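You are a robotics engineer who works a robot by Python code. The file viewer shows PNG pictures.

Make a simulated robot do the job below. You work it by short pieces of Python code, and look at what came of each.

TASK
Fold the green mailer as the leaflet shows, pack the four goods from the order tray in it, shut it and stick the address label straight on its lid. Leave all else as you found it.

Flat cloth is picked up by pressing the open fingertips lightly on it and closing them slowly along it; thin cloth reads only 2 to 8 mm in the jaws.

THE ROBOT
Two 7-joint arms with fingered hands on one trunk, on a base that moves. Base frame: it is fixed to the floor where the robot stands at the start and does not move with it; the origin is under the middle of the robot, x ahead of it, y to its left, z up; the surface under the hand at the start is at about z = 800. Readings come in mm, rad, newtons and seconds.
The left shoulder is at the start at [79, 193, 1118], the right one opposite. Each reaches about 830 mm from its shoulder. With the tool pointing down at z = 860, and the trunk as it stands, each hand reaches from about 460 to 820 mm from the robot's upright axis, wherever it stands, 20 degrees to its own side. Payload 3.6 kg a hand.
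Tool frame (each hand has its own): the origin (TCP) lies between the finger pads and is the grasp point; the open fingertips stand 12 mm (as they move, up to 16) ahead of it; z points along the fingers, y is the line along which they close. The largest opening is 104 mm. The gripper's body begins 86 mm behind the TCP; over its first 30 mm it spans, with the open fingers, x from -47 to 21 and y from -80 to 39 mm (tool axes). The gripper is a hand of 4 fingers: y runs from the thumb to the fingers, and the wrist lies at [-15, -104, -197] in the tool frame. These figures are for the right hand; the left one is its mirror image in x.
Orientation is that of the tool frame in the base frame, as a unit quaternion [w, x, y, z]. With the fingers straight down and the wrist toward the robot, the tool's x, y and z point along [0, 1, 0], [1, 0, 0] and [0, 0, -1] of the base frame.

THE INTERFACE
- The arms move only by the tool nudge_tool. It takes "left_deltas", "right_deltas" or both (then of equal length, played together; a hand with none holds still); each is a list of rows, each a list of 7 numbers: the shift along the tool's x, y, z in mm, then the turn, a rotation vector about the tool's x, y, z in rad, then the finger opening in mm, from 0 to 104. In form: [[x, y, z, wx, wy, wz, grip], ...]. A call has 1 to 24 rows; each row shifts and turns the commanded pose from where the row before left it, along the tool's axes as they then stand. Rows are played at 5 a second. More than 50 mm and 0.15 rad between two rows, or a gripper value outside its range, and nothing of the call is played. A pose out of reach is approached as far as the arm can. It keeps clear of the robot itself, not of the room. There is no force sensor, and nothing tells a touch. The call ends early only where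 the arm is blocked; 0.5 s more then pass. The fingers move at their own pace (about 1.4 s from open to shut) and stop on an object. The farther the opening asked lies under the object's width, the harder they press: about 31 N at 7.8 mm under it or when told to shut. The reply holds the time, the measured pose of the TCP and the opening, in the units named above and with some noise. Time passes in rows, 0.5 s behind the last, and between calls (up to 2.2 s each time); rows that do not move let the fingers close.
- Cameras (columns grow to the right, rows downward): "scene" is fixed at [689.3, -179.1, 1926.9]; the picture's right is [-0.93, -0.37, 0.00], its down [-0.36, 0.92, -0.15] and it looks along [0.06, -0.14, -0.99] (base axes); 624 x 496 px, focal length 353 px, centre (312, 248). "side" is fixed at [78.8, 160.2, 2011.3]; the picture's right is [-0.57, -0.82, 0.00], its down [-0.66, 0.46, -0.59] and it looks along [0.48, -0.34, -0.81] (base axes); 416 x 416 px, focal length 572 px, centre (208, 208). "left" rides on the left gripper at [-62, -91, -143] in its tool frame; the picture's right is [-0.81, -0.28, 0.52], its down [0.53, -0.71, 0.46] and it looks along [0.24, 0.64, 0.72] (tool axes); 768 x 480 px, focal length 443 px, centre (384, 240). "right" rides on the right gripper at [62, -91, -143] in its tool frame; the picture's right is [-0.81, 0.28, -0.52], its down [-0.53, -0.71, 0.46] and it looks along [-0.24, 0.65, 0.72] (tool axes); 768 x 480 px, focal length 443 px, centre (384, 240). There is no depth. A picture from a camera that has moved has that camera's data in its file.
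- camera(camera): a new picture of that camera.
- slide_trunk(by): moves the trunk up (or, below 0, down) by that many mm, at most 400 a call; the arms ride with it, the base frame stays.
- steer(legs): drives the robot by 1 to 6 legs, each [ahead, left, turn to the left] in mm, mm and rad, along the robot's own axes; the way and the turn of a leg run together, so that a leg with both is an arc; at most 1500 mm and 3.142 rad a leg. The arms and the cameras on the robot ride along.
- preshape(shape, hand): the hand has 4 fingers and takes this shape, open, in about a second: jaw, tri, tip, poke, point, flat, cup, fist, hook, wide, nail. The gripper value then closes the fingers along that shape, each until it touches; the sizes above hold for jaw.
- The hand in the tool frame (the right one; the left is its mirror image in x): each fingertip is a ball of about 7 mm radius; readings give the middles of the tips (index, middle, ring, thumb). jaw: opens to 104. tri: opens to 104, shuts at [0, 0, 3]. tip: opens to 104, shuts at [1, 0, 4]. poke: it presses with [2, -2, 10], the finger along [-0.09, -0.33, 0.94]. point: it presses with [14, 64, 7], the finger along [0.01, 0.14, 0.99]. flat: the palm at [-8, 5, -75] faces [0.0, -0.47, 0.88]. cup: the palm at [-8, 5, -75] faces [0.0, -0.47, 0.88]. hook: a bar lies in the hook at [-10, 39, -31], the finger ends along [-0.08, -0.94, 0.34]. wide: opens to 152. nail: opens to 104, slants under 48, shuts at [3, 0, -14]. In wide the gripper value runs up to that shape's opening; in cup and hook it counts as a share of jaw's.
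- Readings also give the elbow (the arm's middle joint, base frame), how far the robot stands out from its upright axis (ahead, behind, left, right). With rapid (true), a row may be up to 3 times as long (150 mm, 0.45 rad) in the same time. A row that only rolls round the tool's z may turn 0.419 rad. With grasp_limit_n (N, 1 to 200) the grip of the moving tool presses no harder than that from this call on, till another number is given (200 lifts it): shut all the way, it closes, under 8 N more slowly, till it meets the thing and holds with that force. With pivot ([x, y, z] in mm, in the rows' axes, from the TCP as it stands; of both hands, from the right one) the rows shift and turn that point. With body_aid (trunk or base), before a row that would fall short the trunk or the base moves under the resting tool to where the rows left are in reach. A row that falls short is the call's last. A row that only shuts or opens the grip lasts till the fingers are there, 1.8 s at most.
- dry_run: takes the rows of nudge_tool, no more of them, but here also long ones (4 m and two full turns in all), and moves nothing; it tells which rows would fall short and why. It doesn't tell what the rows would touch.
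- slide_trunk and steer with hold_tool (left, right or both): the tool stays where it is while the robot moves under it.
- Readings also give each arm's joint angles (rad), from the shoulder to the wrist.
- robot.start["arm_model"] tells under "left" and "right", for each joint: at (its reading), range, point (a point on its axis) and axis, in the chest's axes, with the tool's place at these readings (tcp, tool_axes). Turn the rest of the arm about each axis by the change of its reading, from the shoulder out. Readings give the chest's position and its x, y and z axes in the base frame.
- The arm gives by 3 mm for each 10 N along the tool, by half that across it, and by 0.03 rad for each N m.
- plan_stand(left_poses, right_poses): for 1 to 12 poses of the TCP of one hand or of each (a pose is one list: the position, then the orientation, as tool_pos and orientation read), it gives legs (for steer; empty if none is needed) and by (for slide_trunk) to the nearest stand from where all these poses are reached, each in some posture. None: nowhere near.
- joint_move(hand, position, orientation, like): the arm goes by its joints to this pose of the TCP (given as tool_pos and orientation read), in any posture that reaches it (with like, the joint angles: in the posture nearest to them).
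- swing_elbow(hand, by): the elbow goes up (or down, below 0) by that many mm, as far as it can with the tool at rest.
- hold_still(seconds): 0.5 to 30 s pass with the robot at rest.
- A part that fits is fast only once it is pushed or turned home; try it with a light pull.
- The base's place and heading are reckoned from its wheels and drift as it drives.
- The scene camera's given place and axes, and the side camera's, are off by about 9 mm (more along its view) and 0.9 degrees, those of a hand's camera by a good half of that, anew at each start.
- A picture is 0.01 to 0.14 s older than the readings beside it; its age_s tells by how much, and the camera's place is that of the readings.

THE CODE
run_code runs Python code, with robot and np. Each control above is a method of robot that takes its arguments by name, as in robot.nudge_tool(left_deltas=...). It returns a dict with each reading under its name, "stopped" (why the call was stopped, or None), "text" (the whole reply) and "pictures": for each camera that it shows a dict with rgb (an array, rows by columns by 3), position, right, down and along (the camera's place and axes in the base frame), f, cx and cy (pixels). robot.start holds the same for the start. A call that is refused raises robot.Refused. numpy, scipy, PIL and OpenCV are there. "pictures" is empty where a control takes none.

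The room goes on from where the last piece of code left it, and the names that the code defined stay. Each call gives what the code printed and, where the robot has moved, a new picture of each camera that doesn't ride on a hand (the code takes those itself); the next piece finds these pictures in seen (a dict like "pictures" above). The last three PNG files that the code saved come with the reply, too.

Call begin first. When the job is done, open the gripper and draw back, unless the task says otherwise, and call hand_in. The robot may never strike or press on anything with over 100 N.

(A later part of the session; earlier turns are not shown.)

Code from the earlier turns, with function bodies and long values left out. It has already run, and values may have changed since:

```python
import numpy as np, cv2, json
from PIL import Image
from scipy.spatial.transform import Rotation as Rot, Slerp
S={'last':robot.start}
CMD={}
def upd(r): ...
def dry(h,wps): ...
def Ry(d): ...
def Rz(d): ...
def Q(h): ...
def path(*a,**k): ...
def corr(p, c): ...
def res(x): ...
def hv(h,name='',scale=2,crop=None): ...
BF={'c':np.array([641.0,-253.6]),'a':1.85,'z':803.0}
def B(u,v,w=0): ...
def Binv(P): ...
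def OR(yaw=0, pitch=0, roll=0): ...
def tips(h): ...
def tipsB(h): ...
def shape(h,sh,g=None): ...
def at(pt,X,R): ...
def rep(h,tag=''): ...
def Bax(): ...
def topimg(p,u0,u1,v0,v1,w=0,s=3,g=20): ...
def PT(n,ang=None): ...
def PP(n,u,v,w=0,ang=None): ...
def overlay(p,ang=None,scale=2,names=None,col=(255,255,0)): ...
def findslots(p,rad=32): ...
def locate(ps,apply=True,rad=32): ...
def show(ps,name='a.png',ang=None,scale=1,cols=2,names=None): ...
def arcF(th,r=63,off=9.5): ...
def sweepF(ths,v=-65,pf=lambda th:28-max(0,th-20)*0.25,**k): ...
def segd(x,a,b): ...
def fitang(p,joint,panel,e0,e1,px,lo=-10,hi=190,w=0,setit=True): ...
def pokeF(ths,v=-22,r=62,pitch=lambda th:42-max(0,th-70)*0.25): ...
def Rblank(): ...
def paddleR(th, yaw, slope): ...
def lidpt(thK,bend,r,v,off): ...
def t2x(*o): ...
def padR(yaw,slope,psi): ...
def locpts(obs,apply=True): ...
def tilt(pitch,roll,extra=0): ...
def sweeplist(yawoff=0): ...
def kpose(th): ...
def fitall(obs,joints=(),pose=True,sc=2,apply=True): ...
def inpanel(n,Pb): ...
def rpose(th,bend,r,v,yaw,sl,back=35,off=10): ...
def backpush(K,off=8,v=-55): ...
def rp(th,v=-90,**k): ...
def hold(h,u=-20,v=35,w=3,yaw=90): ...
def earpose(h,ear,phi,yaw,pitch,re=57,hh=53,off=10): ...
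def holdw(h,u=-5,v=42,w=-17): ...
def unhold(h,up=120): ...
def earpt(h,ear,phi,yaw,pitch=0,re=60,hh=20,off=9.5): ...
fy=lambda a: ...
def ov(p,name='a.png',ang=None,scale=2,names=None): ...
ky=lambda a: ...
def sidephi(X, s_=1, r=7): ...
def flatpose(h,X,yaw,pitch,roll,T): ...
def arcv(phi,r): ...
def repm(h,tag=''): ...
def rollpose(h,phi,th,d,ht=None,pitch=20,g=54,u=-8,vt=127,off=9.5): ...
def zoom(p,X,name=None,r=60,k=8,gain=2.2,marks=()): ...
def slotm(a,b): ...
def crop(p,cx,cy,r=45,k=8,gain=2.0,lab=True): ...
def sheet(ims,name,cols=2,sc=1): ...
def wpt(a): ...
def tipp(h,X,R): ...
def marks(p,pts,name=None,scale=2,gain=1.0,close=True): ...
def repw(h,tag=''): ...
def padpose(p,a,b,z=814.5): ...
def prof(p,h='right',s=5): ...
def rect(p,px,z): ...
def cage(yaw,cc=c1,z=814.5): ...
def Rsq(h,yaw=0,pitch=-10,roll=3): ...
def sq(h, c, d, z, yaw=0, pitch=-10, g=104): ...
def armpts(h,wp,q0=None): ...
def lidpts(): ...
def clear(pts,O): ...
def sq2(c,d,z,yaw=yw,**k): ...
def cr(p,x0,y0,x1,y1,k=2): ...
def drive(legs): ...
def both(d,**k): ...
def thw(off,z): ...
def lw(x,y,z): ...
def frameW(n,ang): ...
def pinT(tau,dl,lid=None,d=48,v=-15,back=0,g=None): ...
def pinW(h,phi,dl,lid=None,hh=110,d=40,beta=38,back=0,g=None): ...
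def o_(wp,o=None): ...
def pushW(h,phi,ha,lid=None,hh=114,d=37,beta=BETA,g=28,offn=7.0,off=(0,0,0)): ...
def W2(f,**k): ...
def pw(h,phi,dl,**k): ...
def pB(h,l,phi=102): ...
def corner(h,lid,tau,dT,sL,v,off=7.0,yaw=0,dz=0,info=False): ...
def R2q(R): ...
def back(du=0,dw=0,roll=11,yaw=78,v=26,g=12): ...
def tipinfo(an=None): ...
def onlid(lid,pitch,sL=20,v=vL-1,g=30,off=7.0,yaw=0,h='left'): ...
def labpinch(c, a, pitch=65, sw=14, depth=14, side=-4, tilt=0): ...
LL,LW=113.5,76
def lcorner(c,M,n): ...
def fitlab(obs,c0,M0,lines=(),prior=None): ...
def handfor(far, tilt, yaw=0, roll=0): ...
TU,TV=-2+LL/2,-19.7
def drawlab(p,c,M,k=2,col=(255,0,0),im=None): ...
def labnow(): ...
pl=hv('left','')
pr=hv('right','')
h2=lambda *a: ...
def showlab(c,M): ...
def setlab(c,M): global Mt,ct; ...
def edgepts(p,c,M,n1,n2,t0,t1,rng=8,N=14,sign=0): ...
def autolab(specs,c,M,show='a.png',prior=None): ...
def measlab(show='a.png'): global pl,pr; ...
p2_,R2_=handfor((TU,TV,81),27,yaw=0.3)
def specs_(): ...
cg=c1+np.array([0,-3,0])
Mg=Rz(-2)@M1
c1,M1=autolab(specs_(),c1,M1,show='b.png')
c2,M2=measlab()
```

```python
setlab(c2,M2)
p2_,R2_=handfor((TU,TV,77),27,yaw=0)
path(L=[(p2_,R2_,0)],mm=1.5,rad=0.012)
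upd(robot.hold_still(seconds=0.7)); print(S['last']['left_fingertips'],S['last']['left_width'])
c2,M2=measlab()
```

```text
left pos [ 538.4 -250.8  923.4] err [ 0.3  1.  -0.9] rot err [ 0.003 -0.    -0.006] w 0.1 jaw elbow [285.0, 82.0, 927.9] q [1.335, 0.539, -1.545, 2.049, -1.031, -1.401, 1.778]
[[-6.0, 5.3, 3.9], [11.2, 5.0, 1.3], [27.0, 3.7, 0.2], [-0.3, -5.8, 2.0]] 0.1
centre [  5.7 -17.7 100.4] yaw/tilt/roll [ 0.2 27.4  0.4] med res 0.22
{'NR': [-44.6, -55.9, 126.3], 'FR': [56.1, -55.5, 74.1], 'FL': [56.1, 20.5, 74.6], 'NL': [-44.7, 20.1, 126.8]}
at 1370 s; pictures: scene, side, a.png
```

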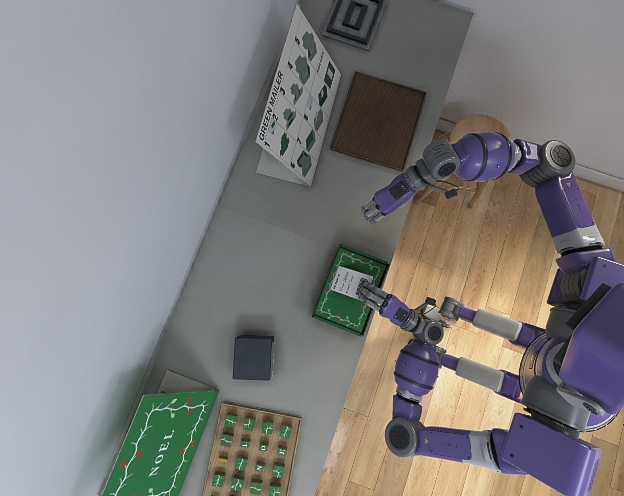

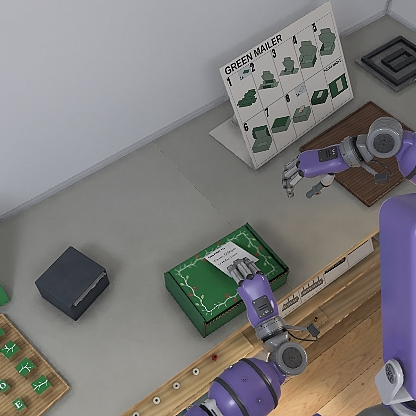

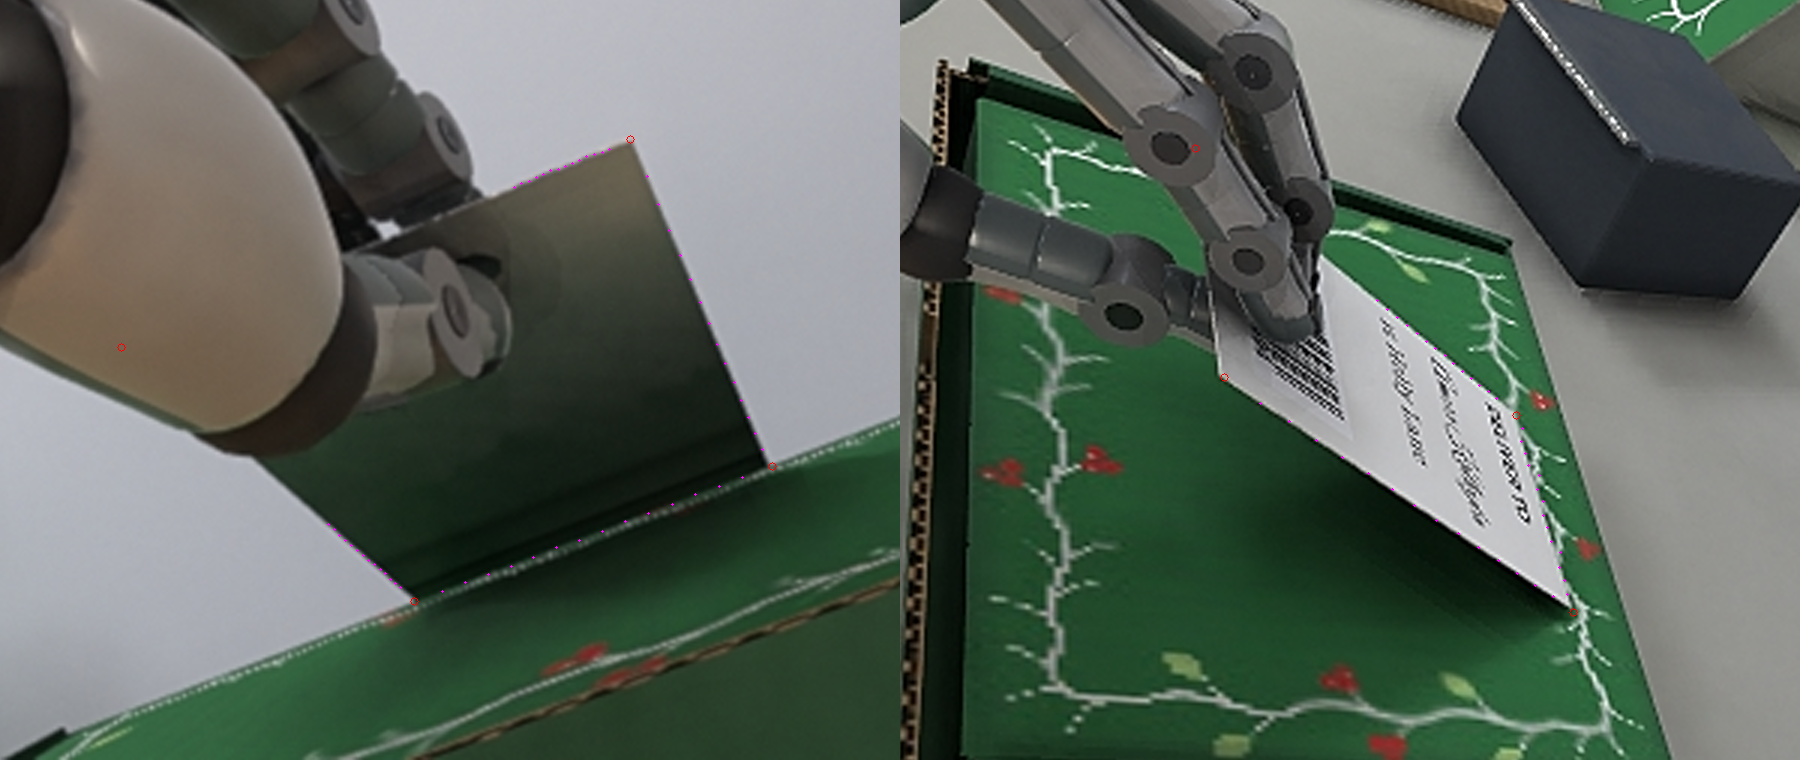

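```python
setlab(c2,M2)
Uu,Vv,Ww=Bax()
pA0=CMD['left'][0].copy()-1.0*Uu-2.2*Vv; RA=CMD['left'][1].copy()
def arc(th,dw=-1.7): 
    a0=np.radians(27.4); a=np.radians(th)
    return pA0-98.5*(np.cos(a)-np.cos(a0))*Uu+(98.5*(np.sin(a)-np.sin(a0))+dw)*Ww
def guess(th,yaw=0,far=(55,-20,72.8)):
    M=Rz(BF['a']+yaw)@Ry(th); return B(*far)-M@np.array([LL/2,0,0]),M
path(L=[(pA0,RA,0),(pA0,RA,0)]+[(arc(t),RA,0) for t in (27.4,25,22.5,20,18)],mm=1.5)
upd(robot.hold_still(seconds=0.7)); print(S['last']['left_fingertips'],S['last']['left_width'])
pl=hv('left',''); pr=hv('right','')
def specs2(): return [(pl,'NR','FR',.08,.7,-1),(pl,'NR','NL',.04,.22,-1),(pr,'NR','FR',.08,.92,1),(pr,'FR','FL',.08,.92,1),(pr,'NL','FL',.5,.92,1),(pr,'NR','NL',.04,.25,1)]
c2,M2=autolab(specs2(),*guess(18))
```

```text
left pos [ 531.5 -254.   906.5] err [ 0.5  0.1 -1.2] rot err [ 0.002  0.001 -0.005] w 0.1 jaw elbow [280.0, 77.6, 918.8] q [1.299, 0.529, -1.56, 2.019, -1.079, -1.407, 1.803]
[[-5.8, 4.1, 3.7], [10.5, 4.7, 3.1], [27.0, 5.8, 0.1], [-0.7, -7.0, 3.1]] 0.1
centre [  0.7 -20.5  91.5] yaw/tilt/roll [-0.4 16.6  2. ] med res 0.17
{'NR': [-54.3, -58.1, 106.5], 'FR': [54.4, -58.9, 74.1], 'FL': [55.7, 17.1, 76.6], 'NL': [-53.0, 17.9, 109.0]}
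at 1374 s; pictures: scene, side, a.png
```

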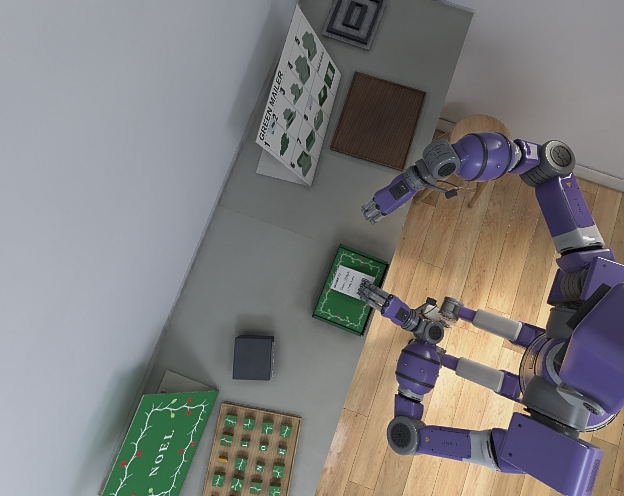

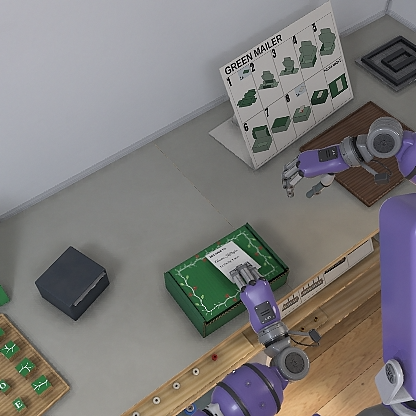

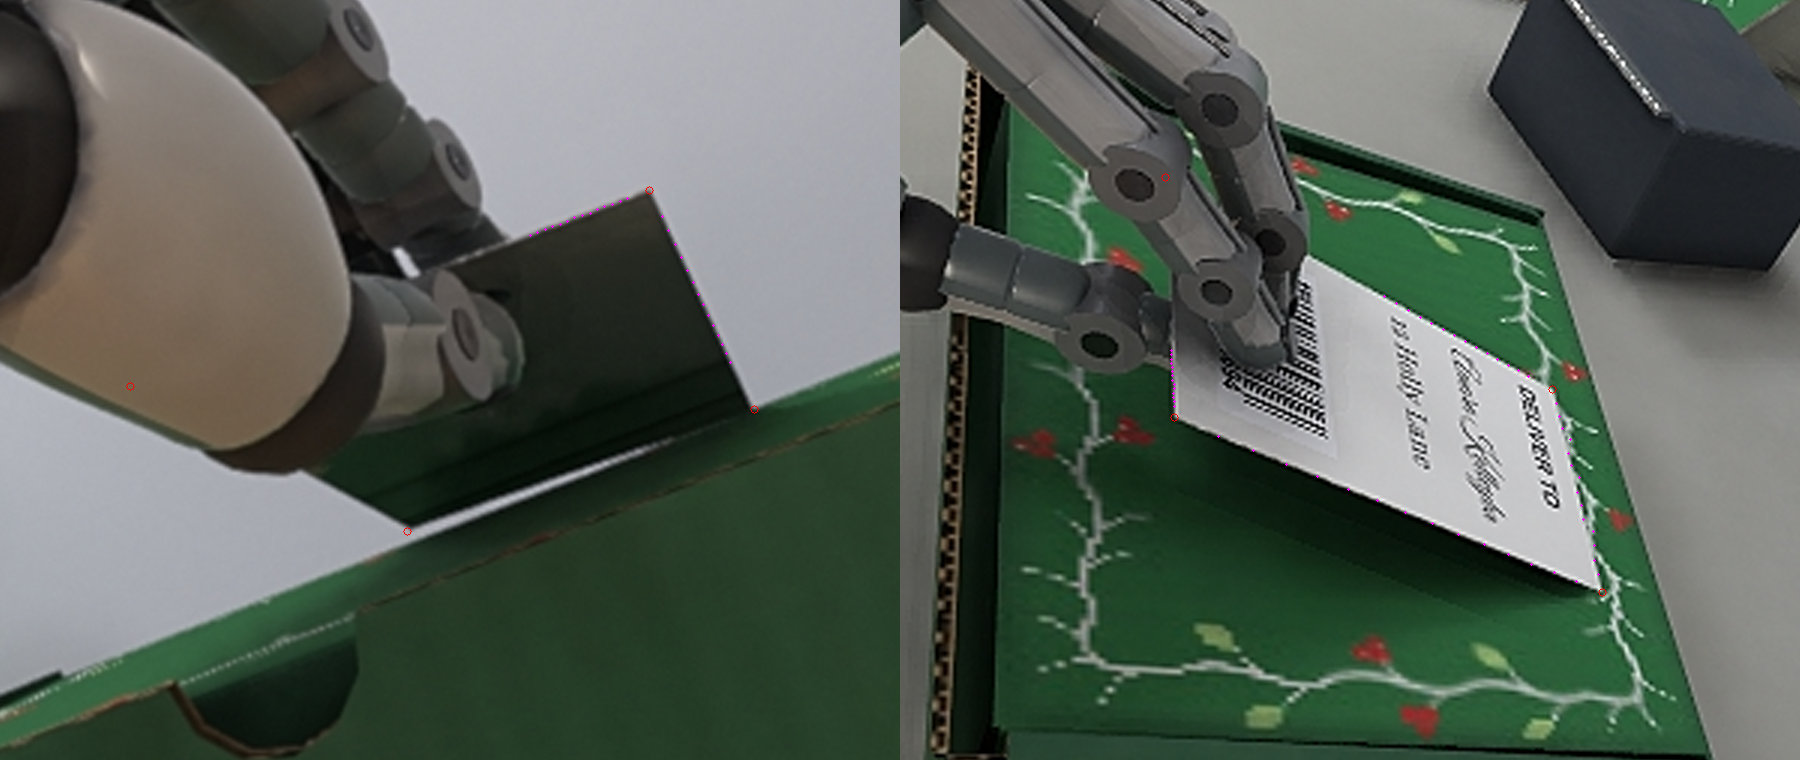

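```python
print(tipsB('left').round(1))
RA2=Rot.from_rotvec(np.radians(-2.5)*(M2[:,0])).as_matrix()@RA
path(L=[(arc(18),RA2,0)]+[(arc(t),RA2,0) for t in (16,14,12,10.5)],mm=1.5,rad=0.012)
upd(robot.hold_still(seconds=0.7)); print(S['last']['left_fingertips'],S['last']['left_width']); print(tipsB('left').round(1))
pl=hv('left',''); pr=hv('right','')
c2,M2=autolab(specs2(),*guess(9.3,far=(55,-20.5,74.5)))
```

```text
[[-37.5 -31.5 106.7]
 [-34.8 -15.5 105.4]
 [-34.1   1.3 105.4]
 [-41.4 -26.9  96.1]]
left pos [ 529.  -254.1  894.2] err [ 1.2  0.1 -1. ] rot err [ 0.001 -0.007  0.003] w 0.1 jaw elbow [273.8, 72.0, 909.1] q [1.278, 0.506, -1.576, 1.981, -1.119, -1.442, 1.862]
[[-5.8, 4.1, 3.7], [10.5, 4.7, 3.1], [27.0, 5.8, 0.1], [-0.7, -7.0, 3.1]] 0.1
[[-39.4 -31.1  94.9]
 [-37.  -15.1  92.9]
 [-36.6   1.7  92.2]
 [-43.4 -27.1  84.1]]
centre [ -1.4 -21.3  84.8] yaw/tilt/roll [-0.8  9.2 -2.5] med res 0.19
{'NR': [-57.7, -58.5, 95.5], 'FR': [54.4, -60.1, 77.4], 'FL': [54.9, 15.9, 74.1], 'NL': [-57.1, 17.4, 92.3]}
at 1378 s; pictures: scene, side, a.png
```

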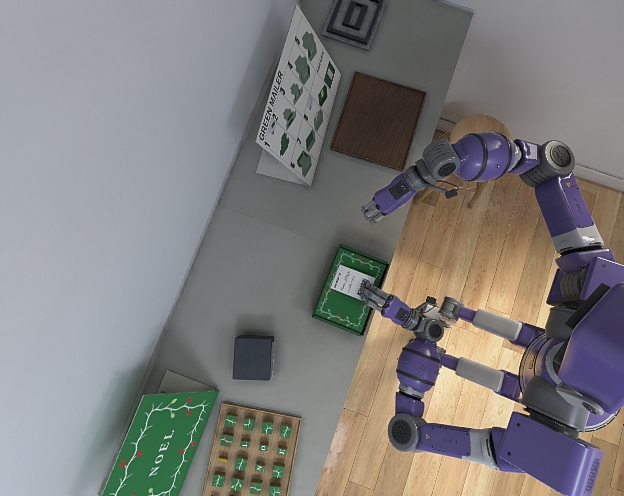

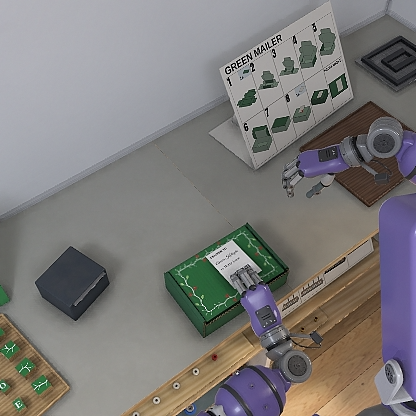

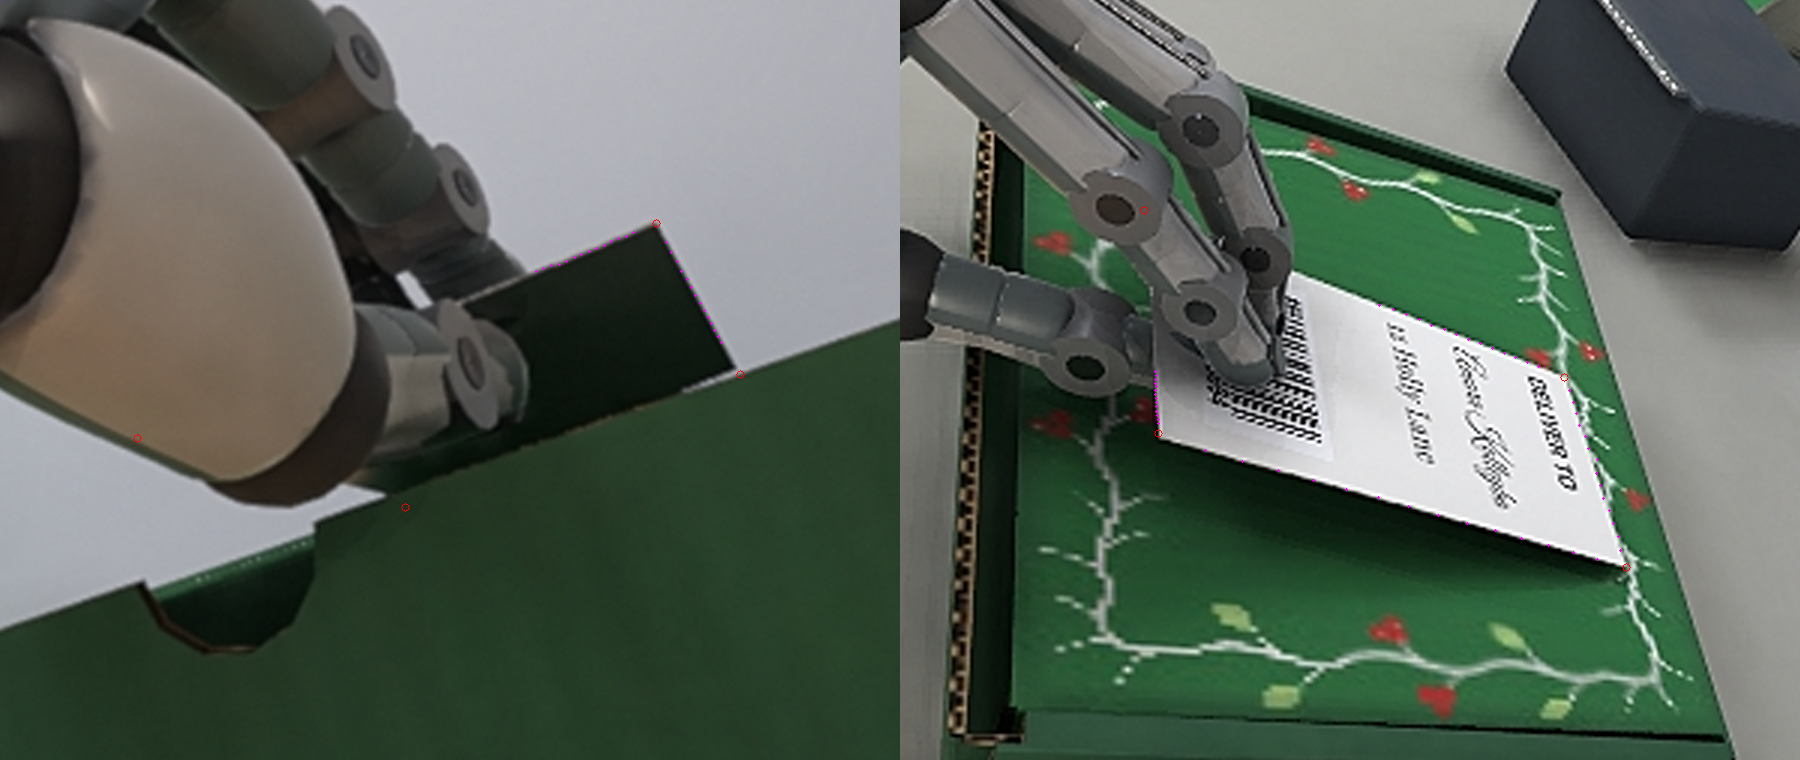

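```python
RA3=Rz(0.5)@Rot.from_rotvec(np.radians(1.3)*(M2[:,0])).as_matrix()@RA2
pA3=arc(9.5)
path(L=[(pA3,RA3,0)],mm=1,rad=0.01)
shape('right','point')
RH=OR(62,15)
w=[tipp('right',B(44,-60,150),RH),tipp('right',B(44,-20,105),RH)]
r=dry('right',w+[tipp('right',B(44,-20,78),RH)])
path(Rr=w,mm=12,rad=0.05)
upd(robot.hold_still(seconds=0.7)); print(tipsB('right').round(1)); print(tipsB('left').round(1))
pl=hv('left',''); pr=hv('right','r.png')
```

```text
left pos [ 528.6 -252.6  891.5] err [ 1.1  1.6 -2. ] rot err [-0.003 -0.    -0.006] w 0.1 jaw elbow [270.8, 74.5, 911.1] q [1.278, 0.51, -1.578, 1.981, -1.114, -1.436, 1.848]
every row is in reach
right fingertips at the last pose, as now bent (base frame): [[617.0, -246.0, 881.0], [601.0, -331.0, 915.0], [613.0, -342.0, 916.0], [597.0, -278.0, 897.0]]
right pos [ 600.6 -306.8  890.3] err [-1.   1.1 -1.2] rot err [-0.004  0.008 -0.002] w 95.8 point elbow [320.2, -630.2, 1056.3] q [1.812, 0.74, -1.333, 1.539, 1.738, -0.759, -0.501]
[[  42.8  -20.3  103.4]
 [  25.9 -103.8  141.7]
 [  36.9 -115.1  146.2]
 [  22.3  -51.2  121.3]]
[[-40.7 -30.9  91.3]
 [-37.8 -14.   90.1]
 [-37.4   2.8  89.7]
 [-44.9 -26.4  80.8]]
at 1385 s; pictures: scene, side, r.png
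```

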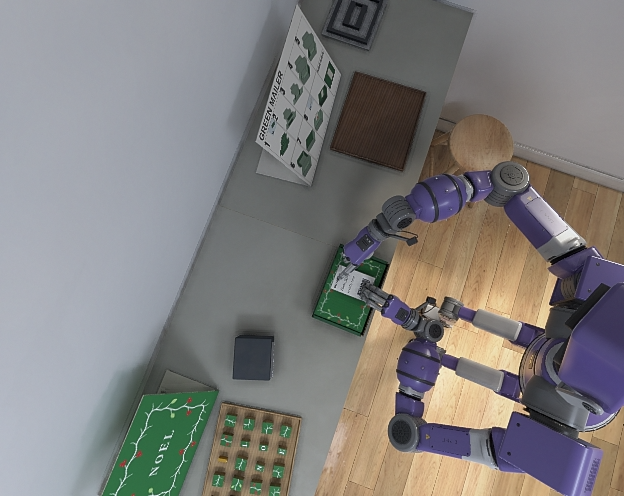

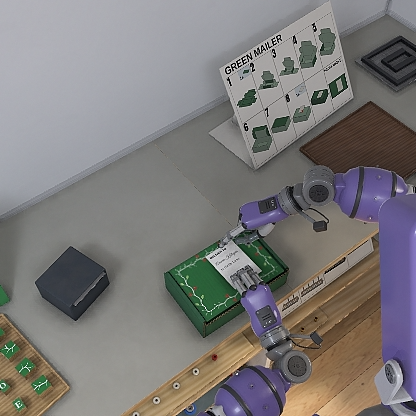

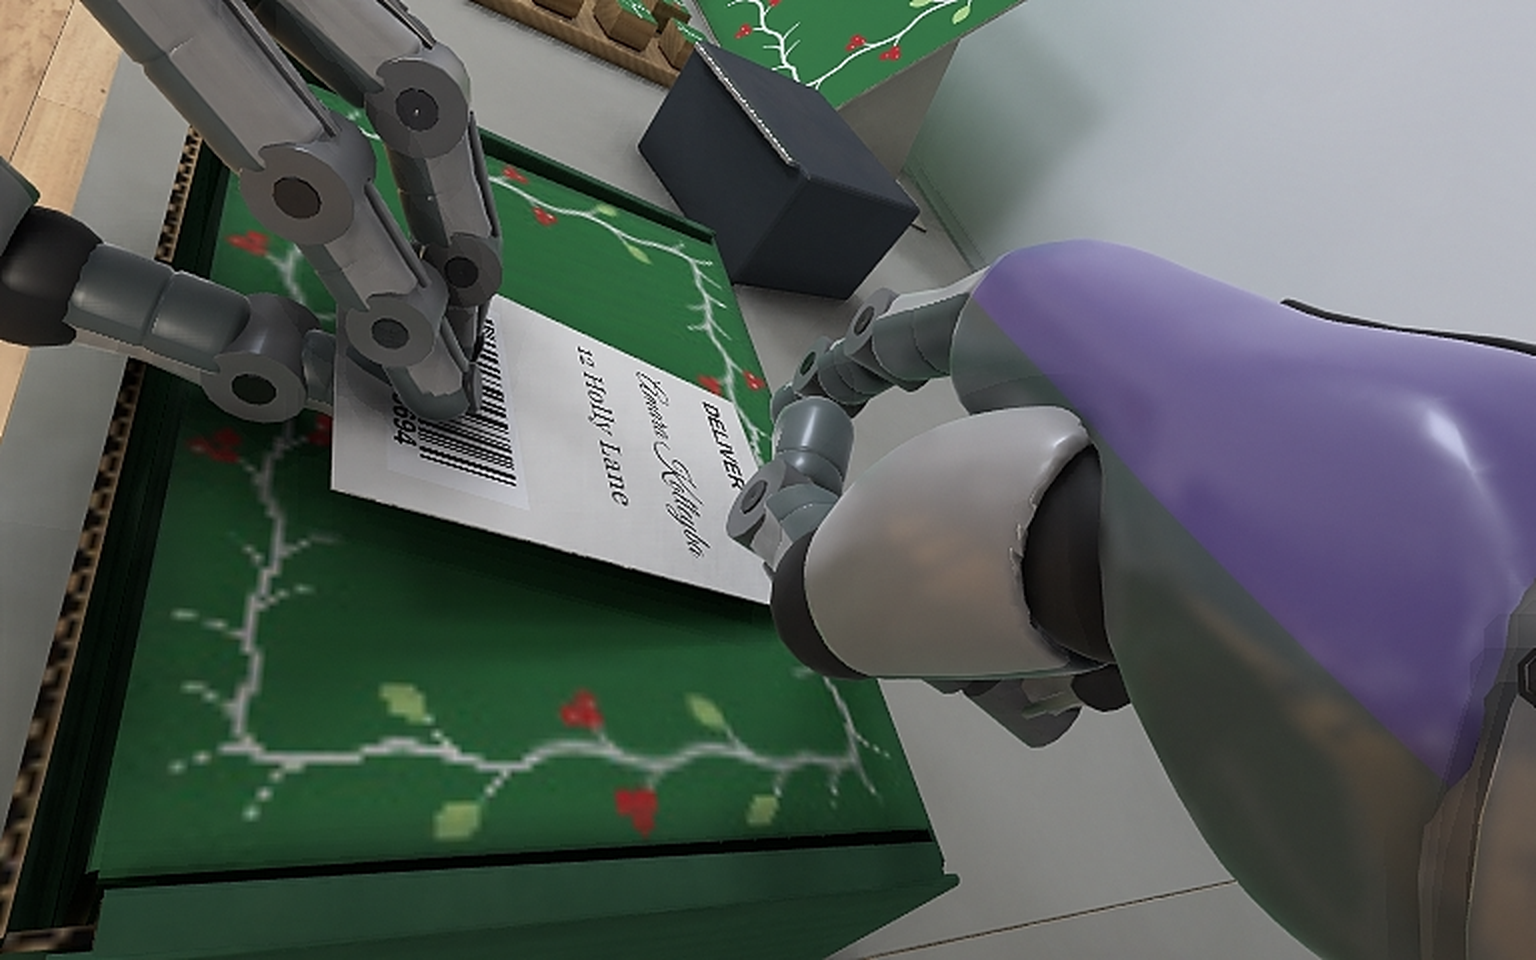

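```python
def specs3(): return [(pl,'NR','FR',.08,.7,-1),(pl,'NR','NL',.04,.22,-1),(pr,'NR','FR',.05,.88,1),(pr,'FL','FR',.04,.35,1),(pr,'NL','FL',.42,.94,1),(pr,'NR','NL',.04,.3,1)]
c2,M2=autolab(specs3(),*guess(8.5,far=(55,-21,74.5)))
c3,M3=autolab(specs3()[2:],c2,M2,show='')
Image.fromarray(topimg(pr,-100,100,-135,135,w=73.5,s=4,g=10)).save('b.png')
```

```text
centre [ -2.6 -20.8  83.3] yaw/tilt/roll [-0.1  7.7 -2.2] med res 0.24
{'NR': [-58.7, -58.7, 92.3], 'FR': [53.8, -58.8, 77.0], 'FL': [53.5, 17.1, 74.2], 'NL': [-58.9, 17.3, 89.5]}
centre [ -2.2 -20.2  82.5] yaw/tilt/roll [ 0.1  7.3 -2.1] med res 0.07
{'NR': [-58.3, -58.2, 91.1], 'FR': [54.3, -58.1, 76.8], 'FL': [53.8, 17.9, 74.0], 'NL': [-58.8, 17.7, 88.3]}
at 1385 s; pictures: a.png, b.png
```

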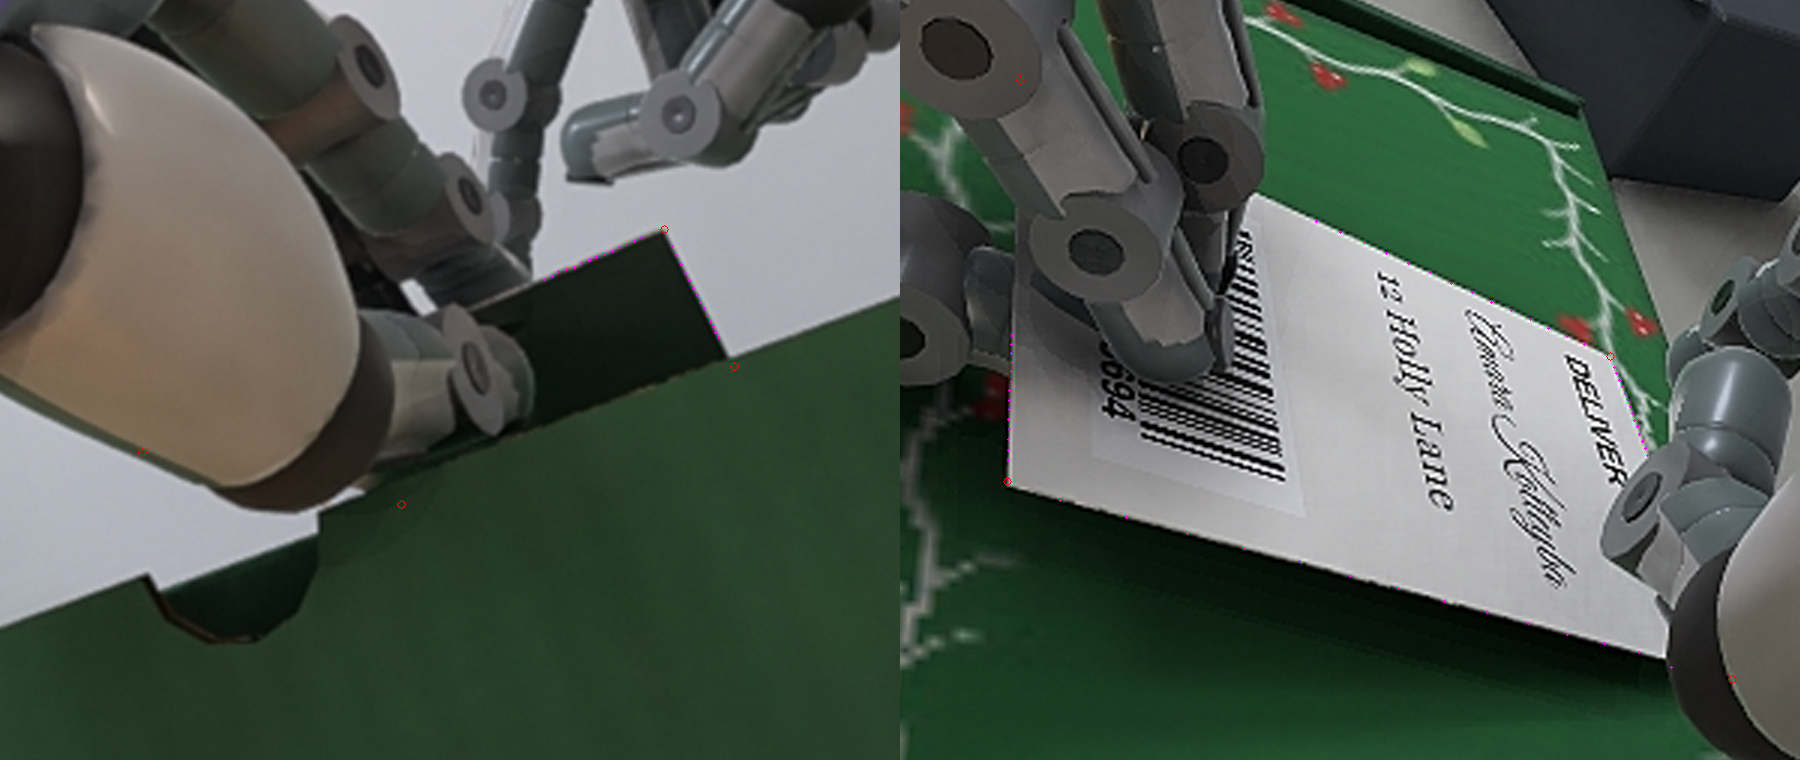

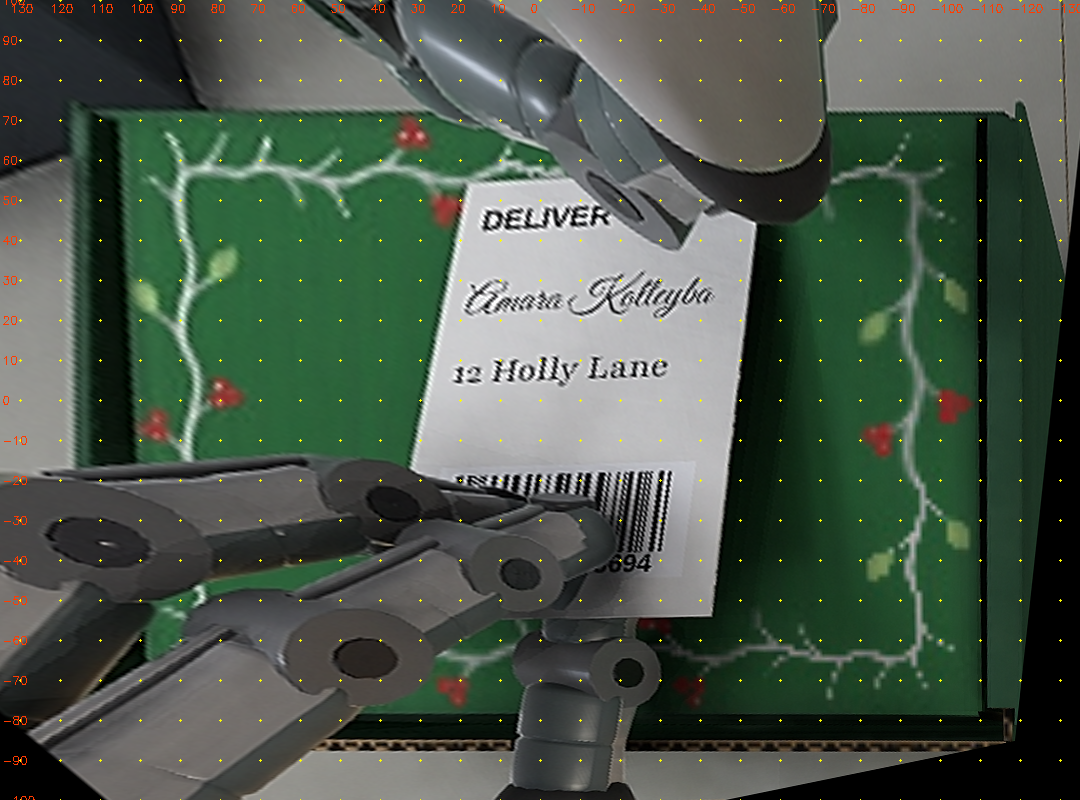

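```python
for w_ in (89,85,83,81.5):
    path(Rr=[tipp('right',B(46,-21.5,w_),RH)],mm=3,quiet=True)
    upd(robot.hold_still(seconds=0.5)); rep('right',str(w_))
print(tipsB('left').round(1))
pl=hv('left',''); pr=hv('right','')
c2,M2=autolab([(pl,'NR','FR',.08,.6,-1),(pl,'NR','NL',.04,.22,-1),(pr,'NR','FR',.05,.7,1),(pr,'NL','FL',.42,.8,1),(pr,'NR','NL',.04,.3,1)],c2,M2,prior=lambda c,M:[0.5*(Binv(lcorner(c,M,'FL'))[2]-74)])
```

```text
89 r err [-1.8 -0.6 -0.3] [-0.002  0.008 -0.002] idx [ 43.9 -23.   87.8] thumb [ 23.4 -53.8 105.7] w 95.8
85 r err [-0.8  0.2 -2.2] [-0.002  0.008 -0.002] idx [ 44.9 -22.2  81.9] thumb [ 24.5 -53.   99.8] w 95.8
83 r err [-0.5 -1.4 -0.5] [-0.002  0.008 -0.002] idx [ 45.2 -23.8  81.6] thumb [ 24.7 -54.6  99.5] w 95.8
81.5 r err [-1.4 -1.3 -0.5] [-0.003  0.005 -0.001] idx [ 44.2 -23.6  80.1] thumb [ 23.7 -54.5  98. ] w 0.0
[[-40.7 -30.8  91.3]
 [-37.8 -13.9  90.2]
 [-37.3   2.9  89.7]
 [-44.6 -25.1  80.4]]
centre [ -2.4 -20.4  82.2] yaw/tilt/roll [0.5 8.9 0. ] med res 0.23
{'NR': [-58.1, -58.9, 91.0], 'FR': [54.0, -57.9, 73.4], 'FL': [53.4, 18.1, 73.4], 'NL': [-58.7, 17.1, 91.0]}
at 1391 s; pictures: scene, side, a.png
```

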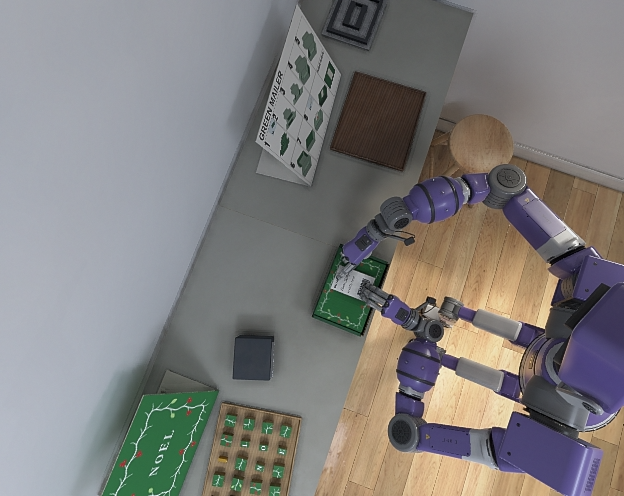

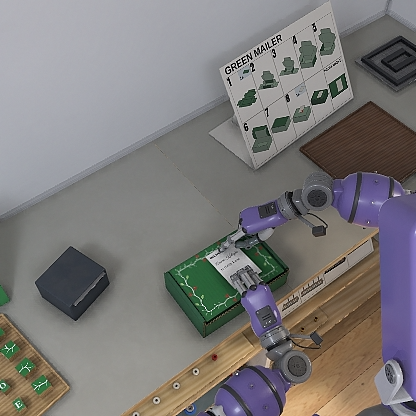

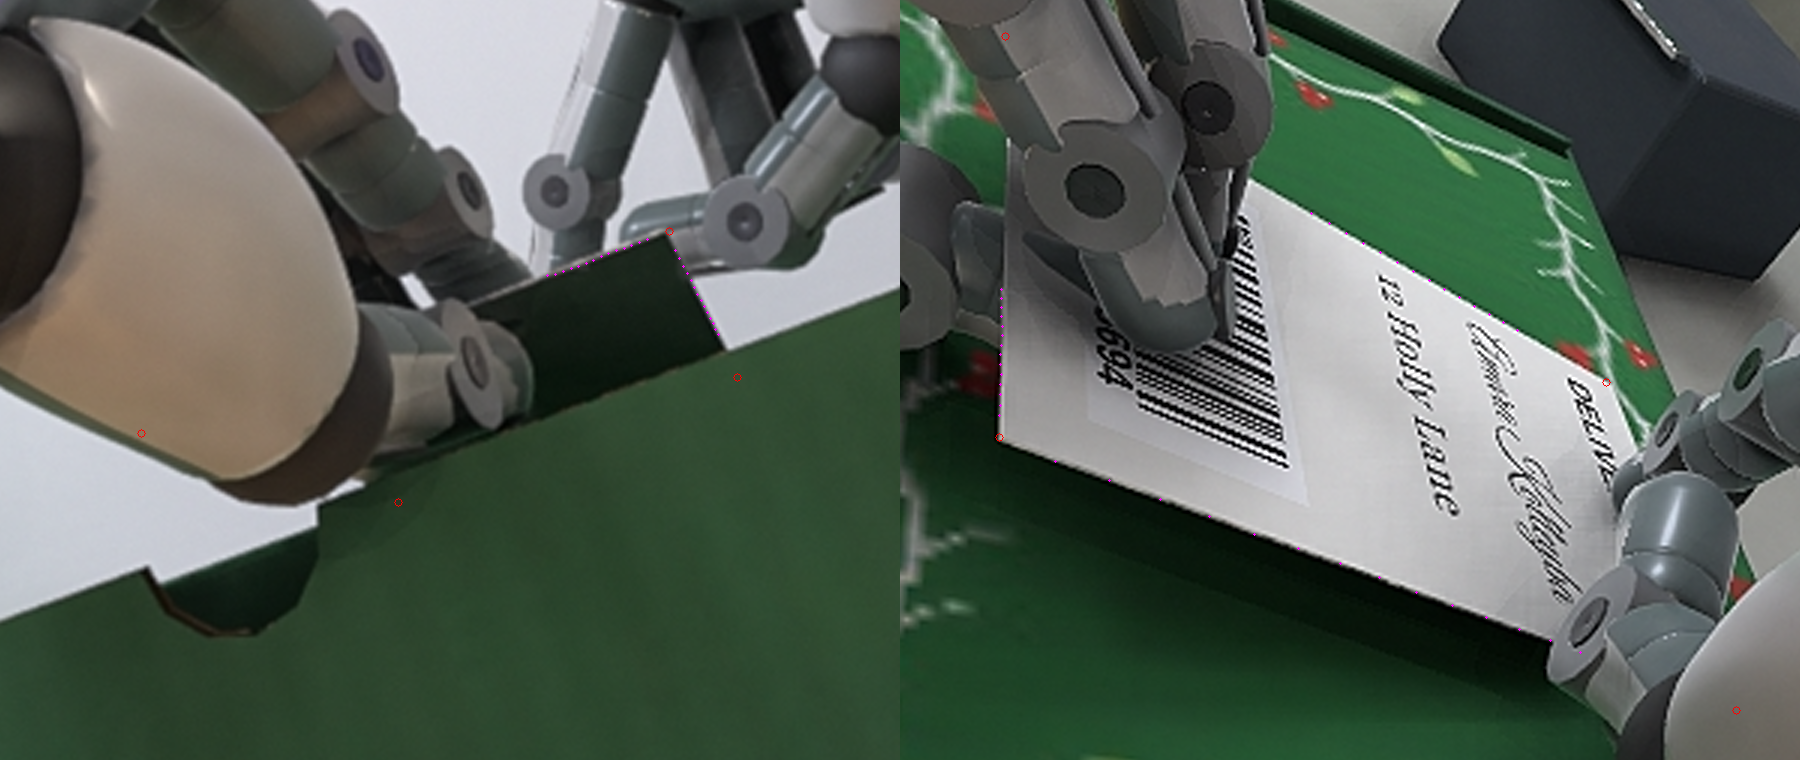

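```python
yt=RA3[:,1]
path(L=[(pA3+3*yt,RA3,0),(pA3+3.01*yt,RA3,0),(pA3+5.5*yt,RA3,10)],mm=3)
upd(robot.hold_still(seconds=0.8)); print(S['last']['left_fingertips'],S['last']['left_width']); print(tipsB('left').round(1)); rep('right')
def m4(th=None):
    global pl,pr,c2,M2
    pl=hv('left',''); pr=hv('right','')
    if th is not None: c2,M2=guess(th,far=(53.7,-20,73.4))
    c2,M2=autolab([(pr,'NR','FR',.05,.7,1),(pr,'NL','FL',.42,.9,1),(pr,'NR','NL',.04,.3,1),(pr,'FL','FR',.04,.2,1)],c2,M2,prior=lambda c,M:[1*(Binv(lcorner(c,M,n))[2]-73.4) for n in ('FL','FR')],show='')
    Image.fromarray(drawlab(pr,c2,M2)).save('r.png')
m4()
```

```text
left pos [ 528.8 -252.3  897. ] err [-0.8  1.4 -1.6] rot err [-0.005  0.002 -0.006] w 0.7 jaw elbow [273.6, 76.1, 913.9] q [1.285, 0.513, -1.569, 1.995, -1.101, -1.433, 1.836]
[[-5.7, 10.1, 4.3], [10.4, 9.8, 3.5], [27.6, 12.0, 0.2], [-0.9, -14.4, 2.2]] 10.4
[[-36.9 -29.2 102.4]
 [-35.1 -13.3 100. ]
 [-34.4   4.3 100.6]
 [-47.6 -26.   80. ]]
 r err [-1.4 -1.3 -0.7] [-0.003  0.005 -0.001] idx [ 44.2 -23.6  79.9] thumb [ 23.7 -54.5  97.8] w 95.9
centre [ -1.3 -19.7  82.4] yaw/tilt/roll [0.  8.9 0.1] med res 0.08
{'NR': [-57.4, -57.8, 91.1], 'FR': [54.8, -57.7, 73.5], 'FL': [54.8, 18.3, 73.7], 'NL': [-57.4, 18.2, 91.2]}
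at 1393 s; pictures: scene, side, r.png
```

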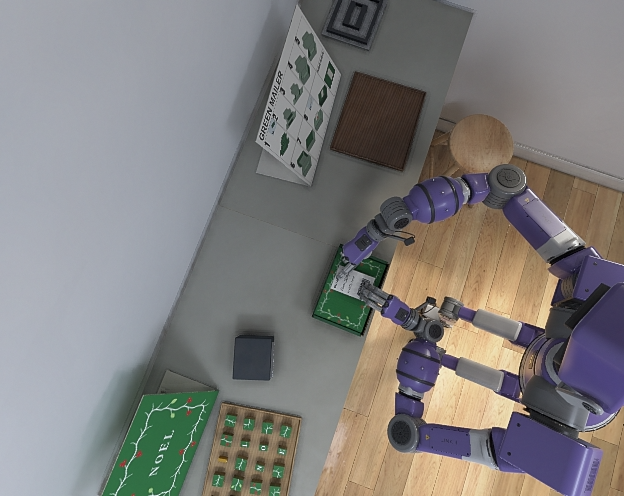

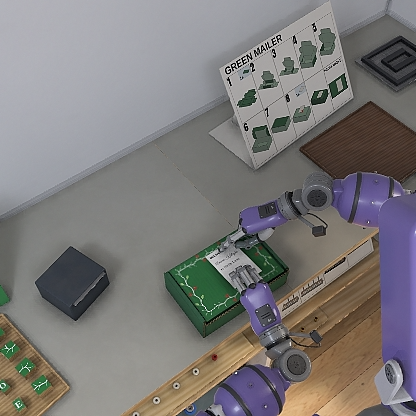

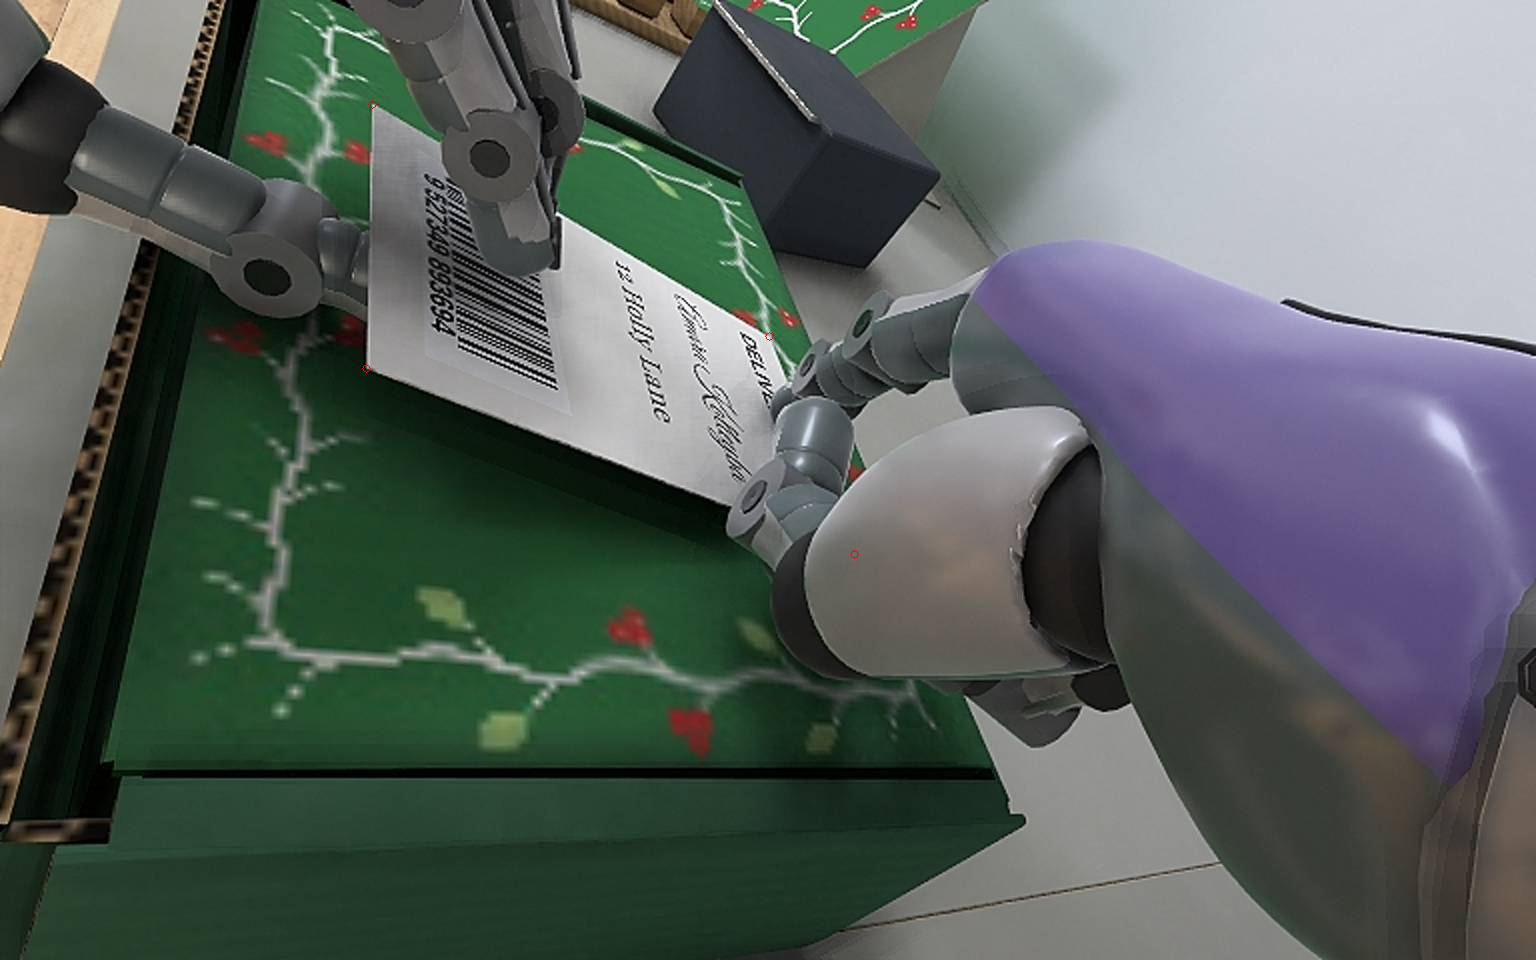

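```python
pB=CMD['left'][0].copy()
path(L=[(pB-5*Uu+2.5*Ww,RA3,10),(pB-11*Uu+4*Ww,RA3,10)],mm=1.5)
upd(robot.hold_still(seconds=0.5)); print(tipsB('left').round(1)); rep('right')
m4()
```

```text
left pos [ 518.6 -253.4  903.6] err [-0.   0.6  1. ] rot err [-0.002 -0.002 -0.005] w 10.5 jaw elbow [273.6, 77.4, 911.8] q [1.283, 0.515, -1.585, 2.033, -1.105, -1.461, 1.81]
[[-47.1 -29.9 109.2]
 [-45.3 -14.  106.7]
 [-44.5   3.6 107.2]
 [-57.9 -26.6  86.7]]
 r err [-0.6 -0.4 -1.6] [-0.003  0.005 -0.001] idx [ 46.1 -22.8  80.1] thumb [ 24.5 -53.6  96.9] w 95.9
centre [ -2.1 -20.6  84. ] yaw/tilt/roll [ 0.2 10.9 -0.1] med res 0.06
{'NR': [-57.7, -58.7, 94.8], 'FR': [53.8, -58.4, 73.4], 'FL': [53.5, 17.6, 73.3], 'NL': [-57.9, 17.3, 94.7]}
at 1395 s; pictures: scene, side, r.png
```

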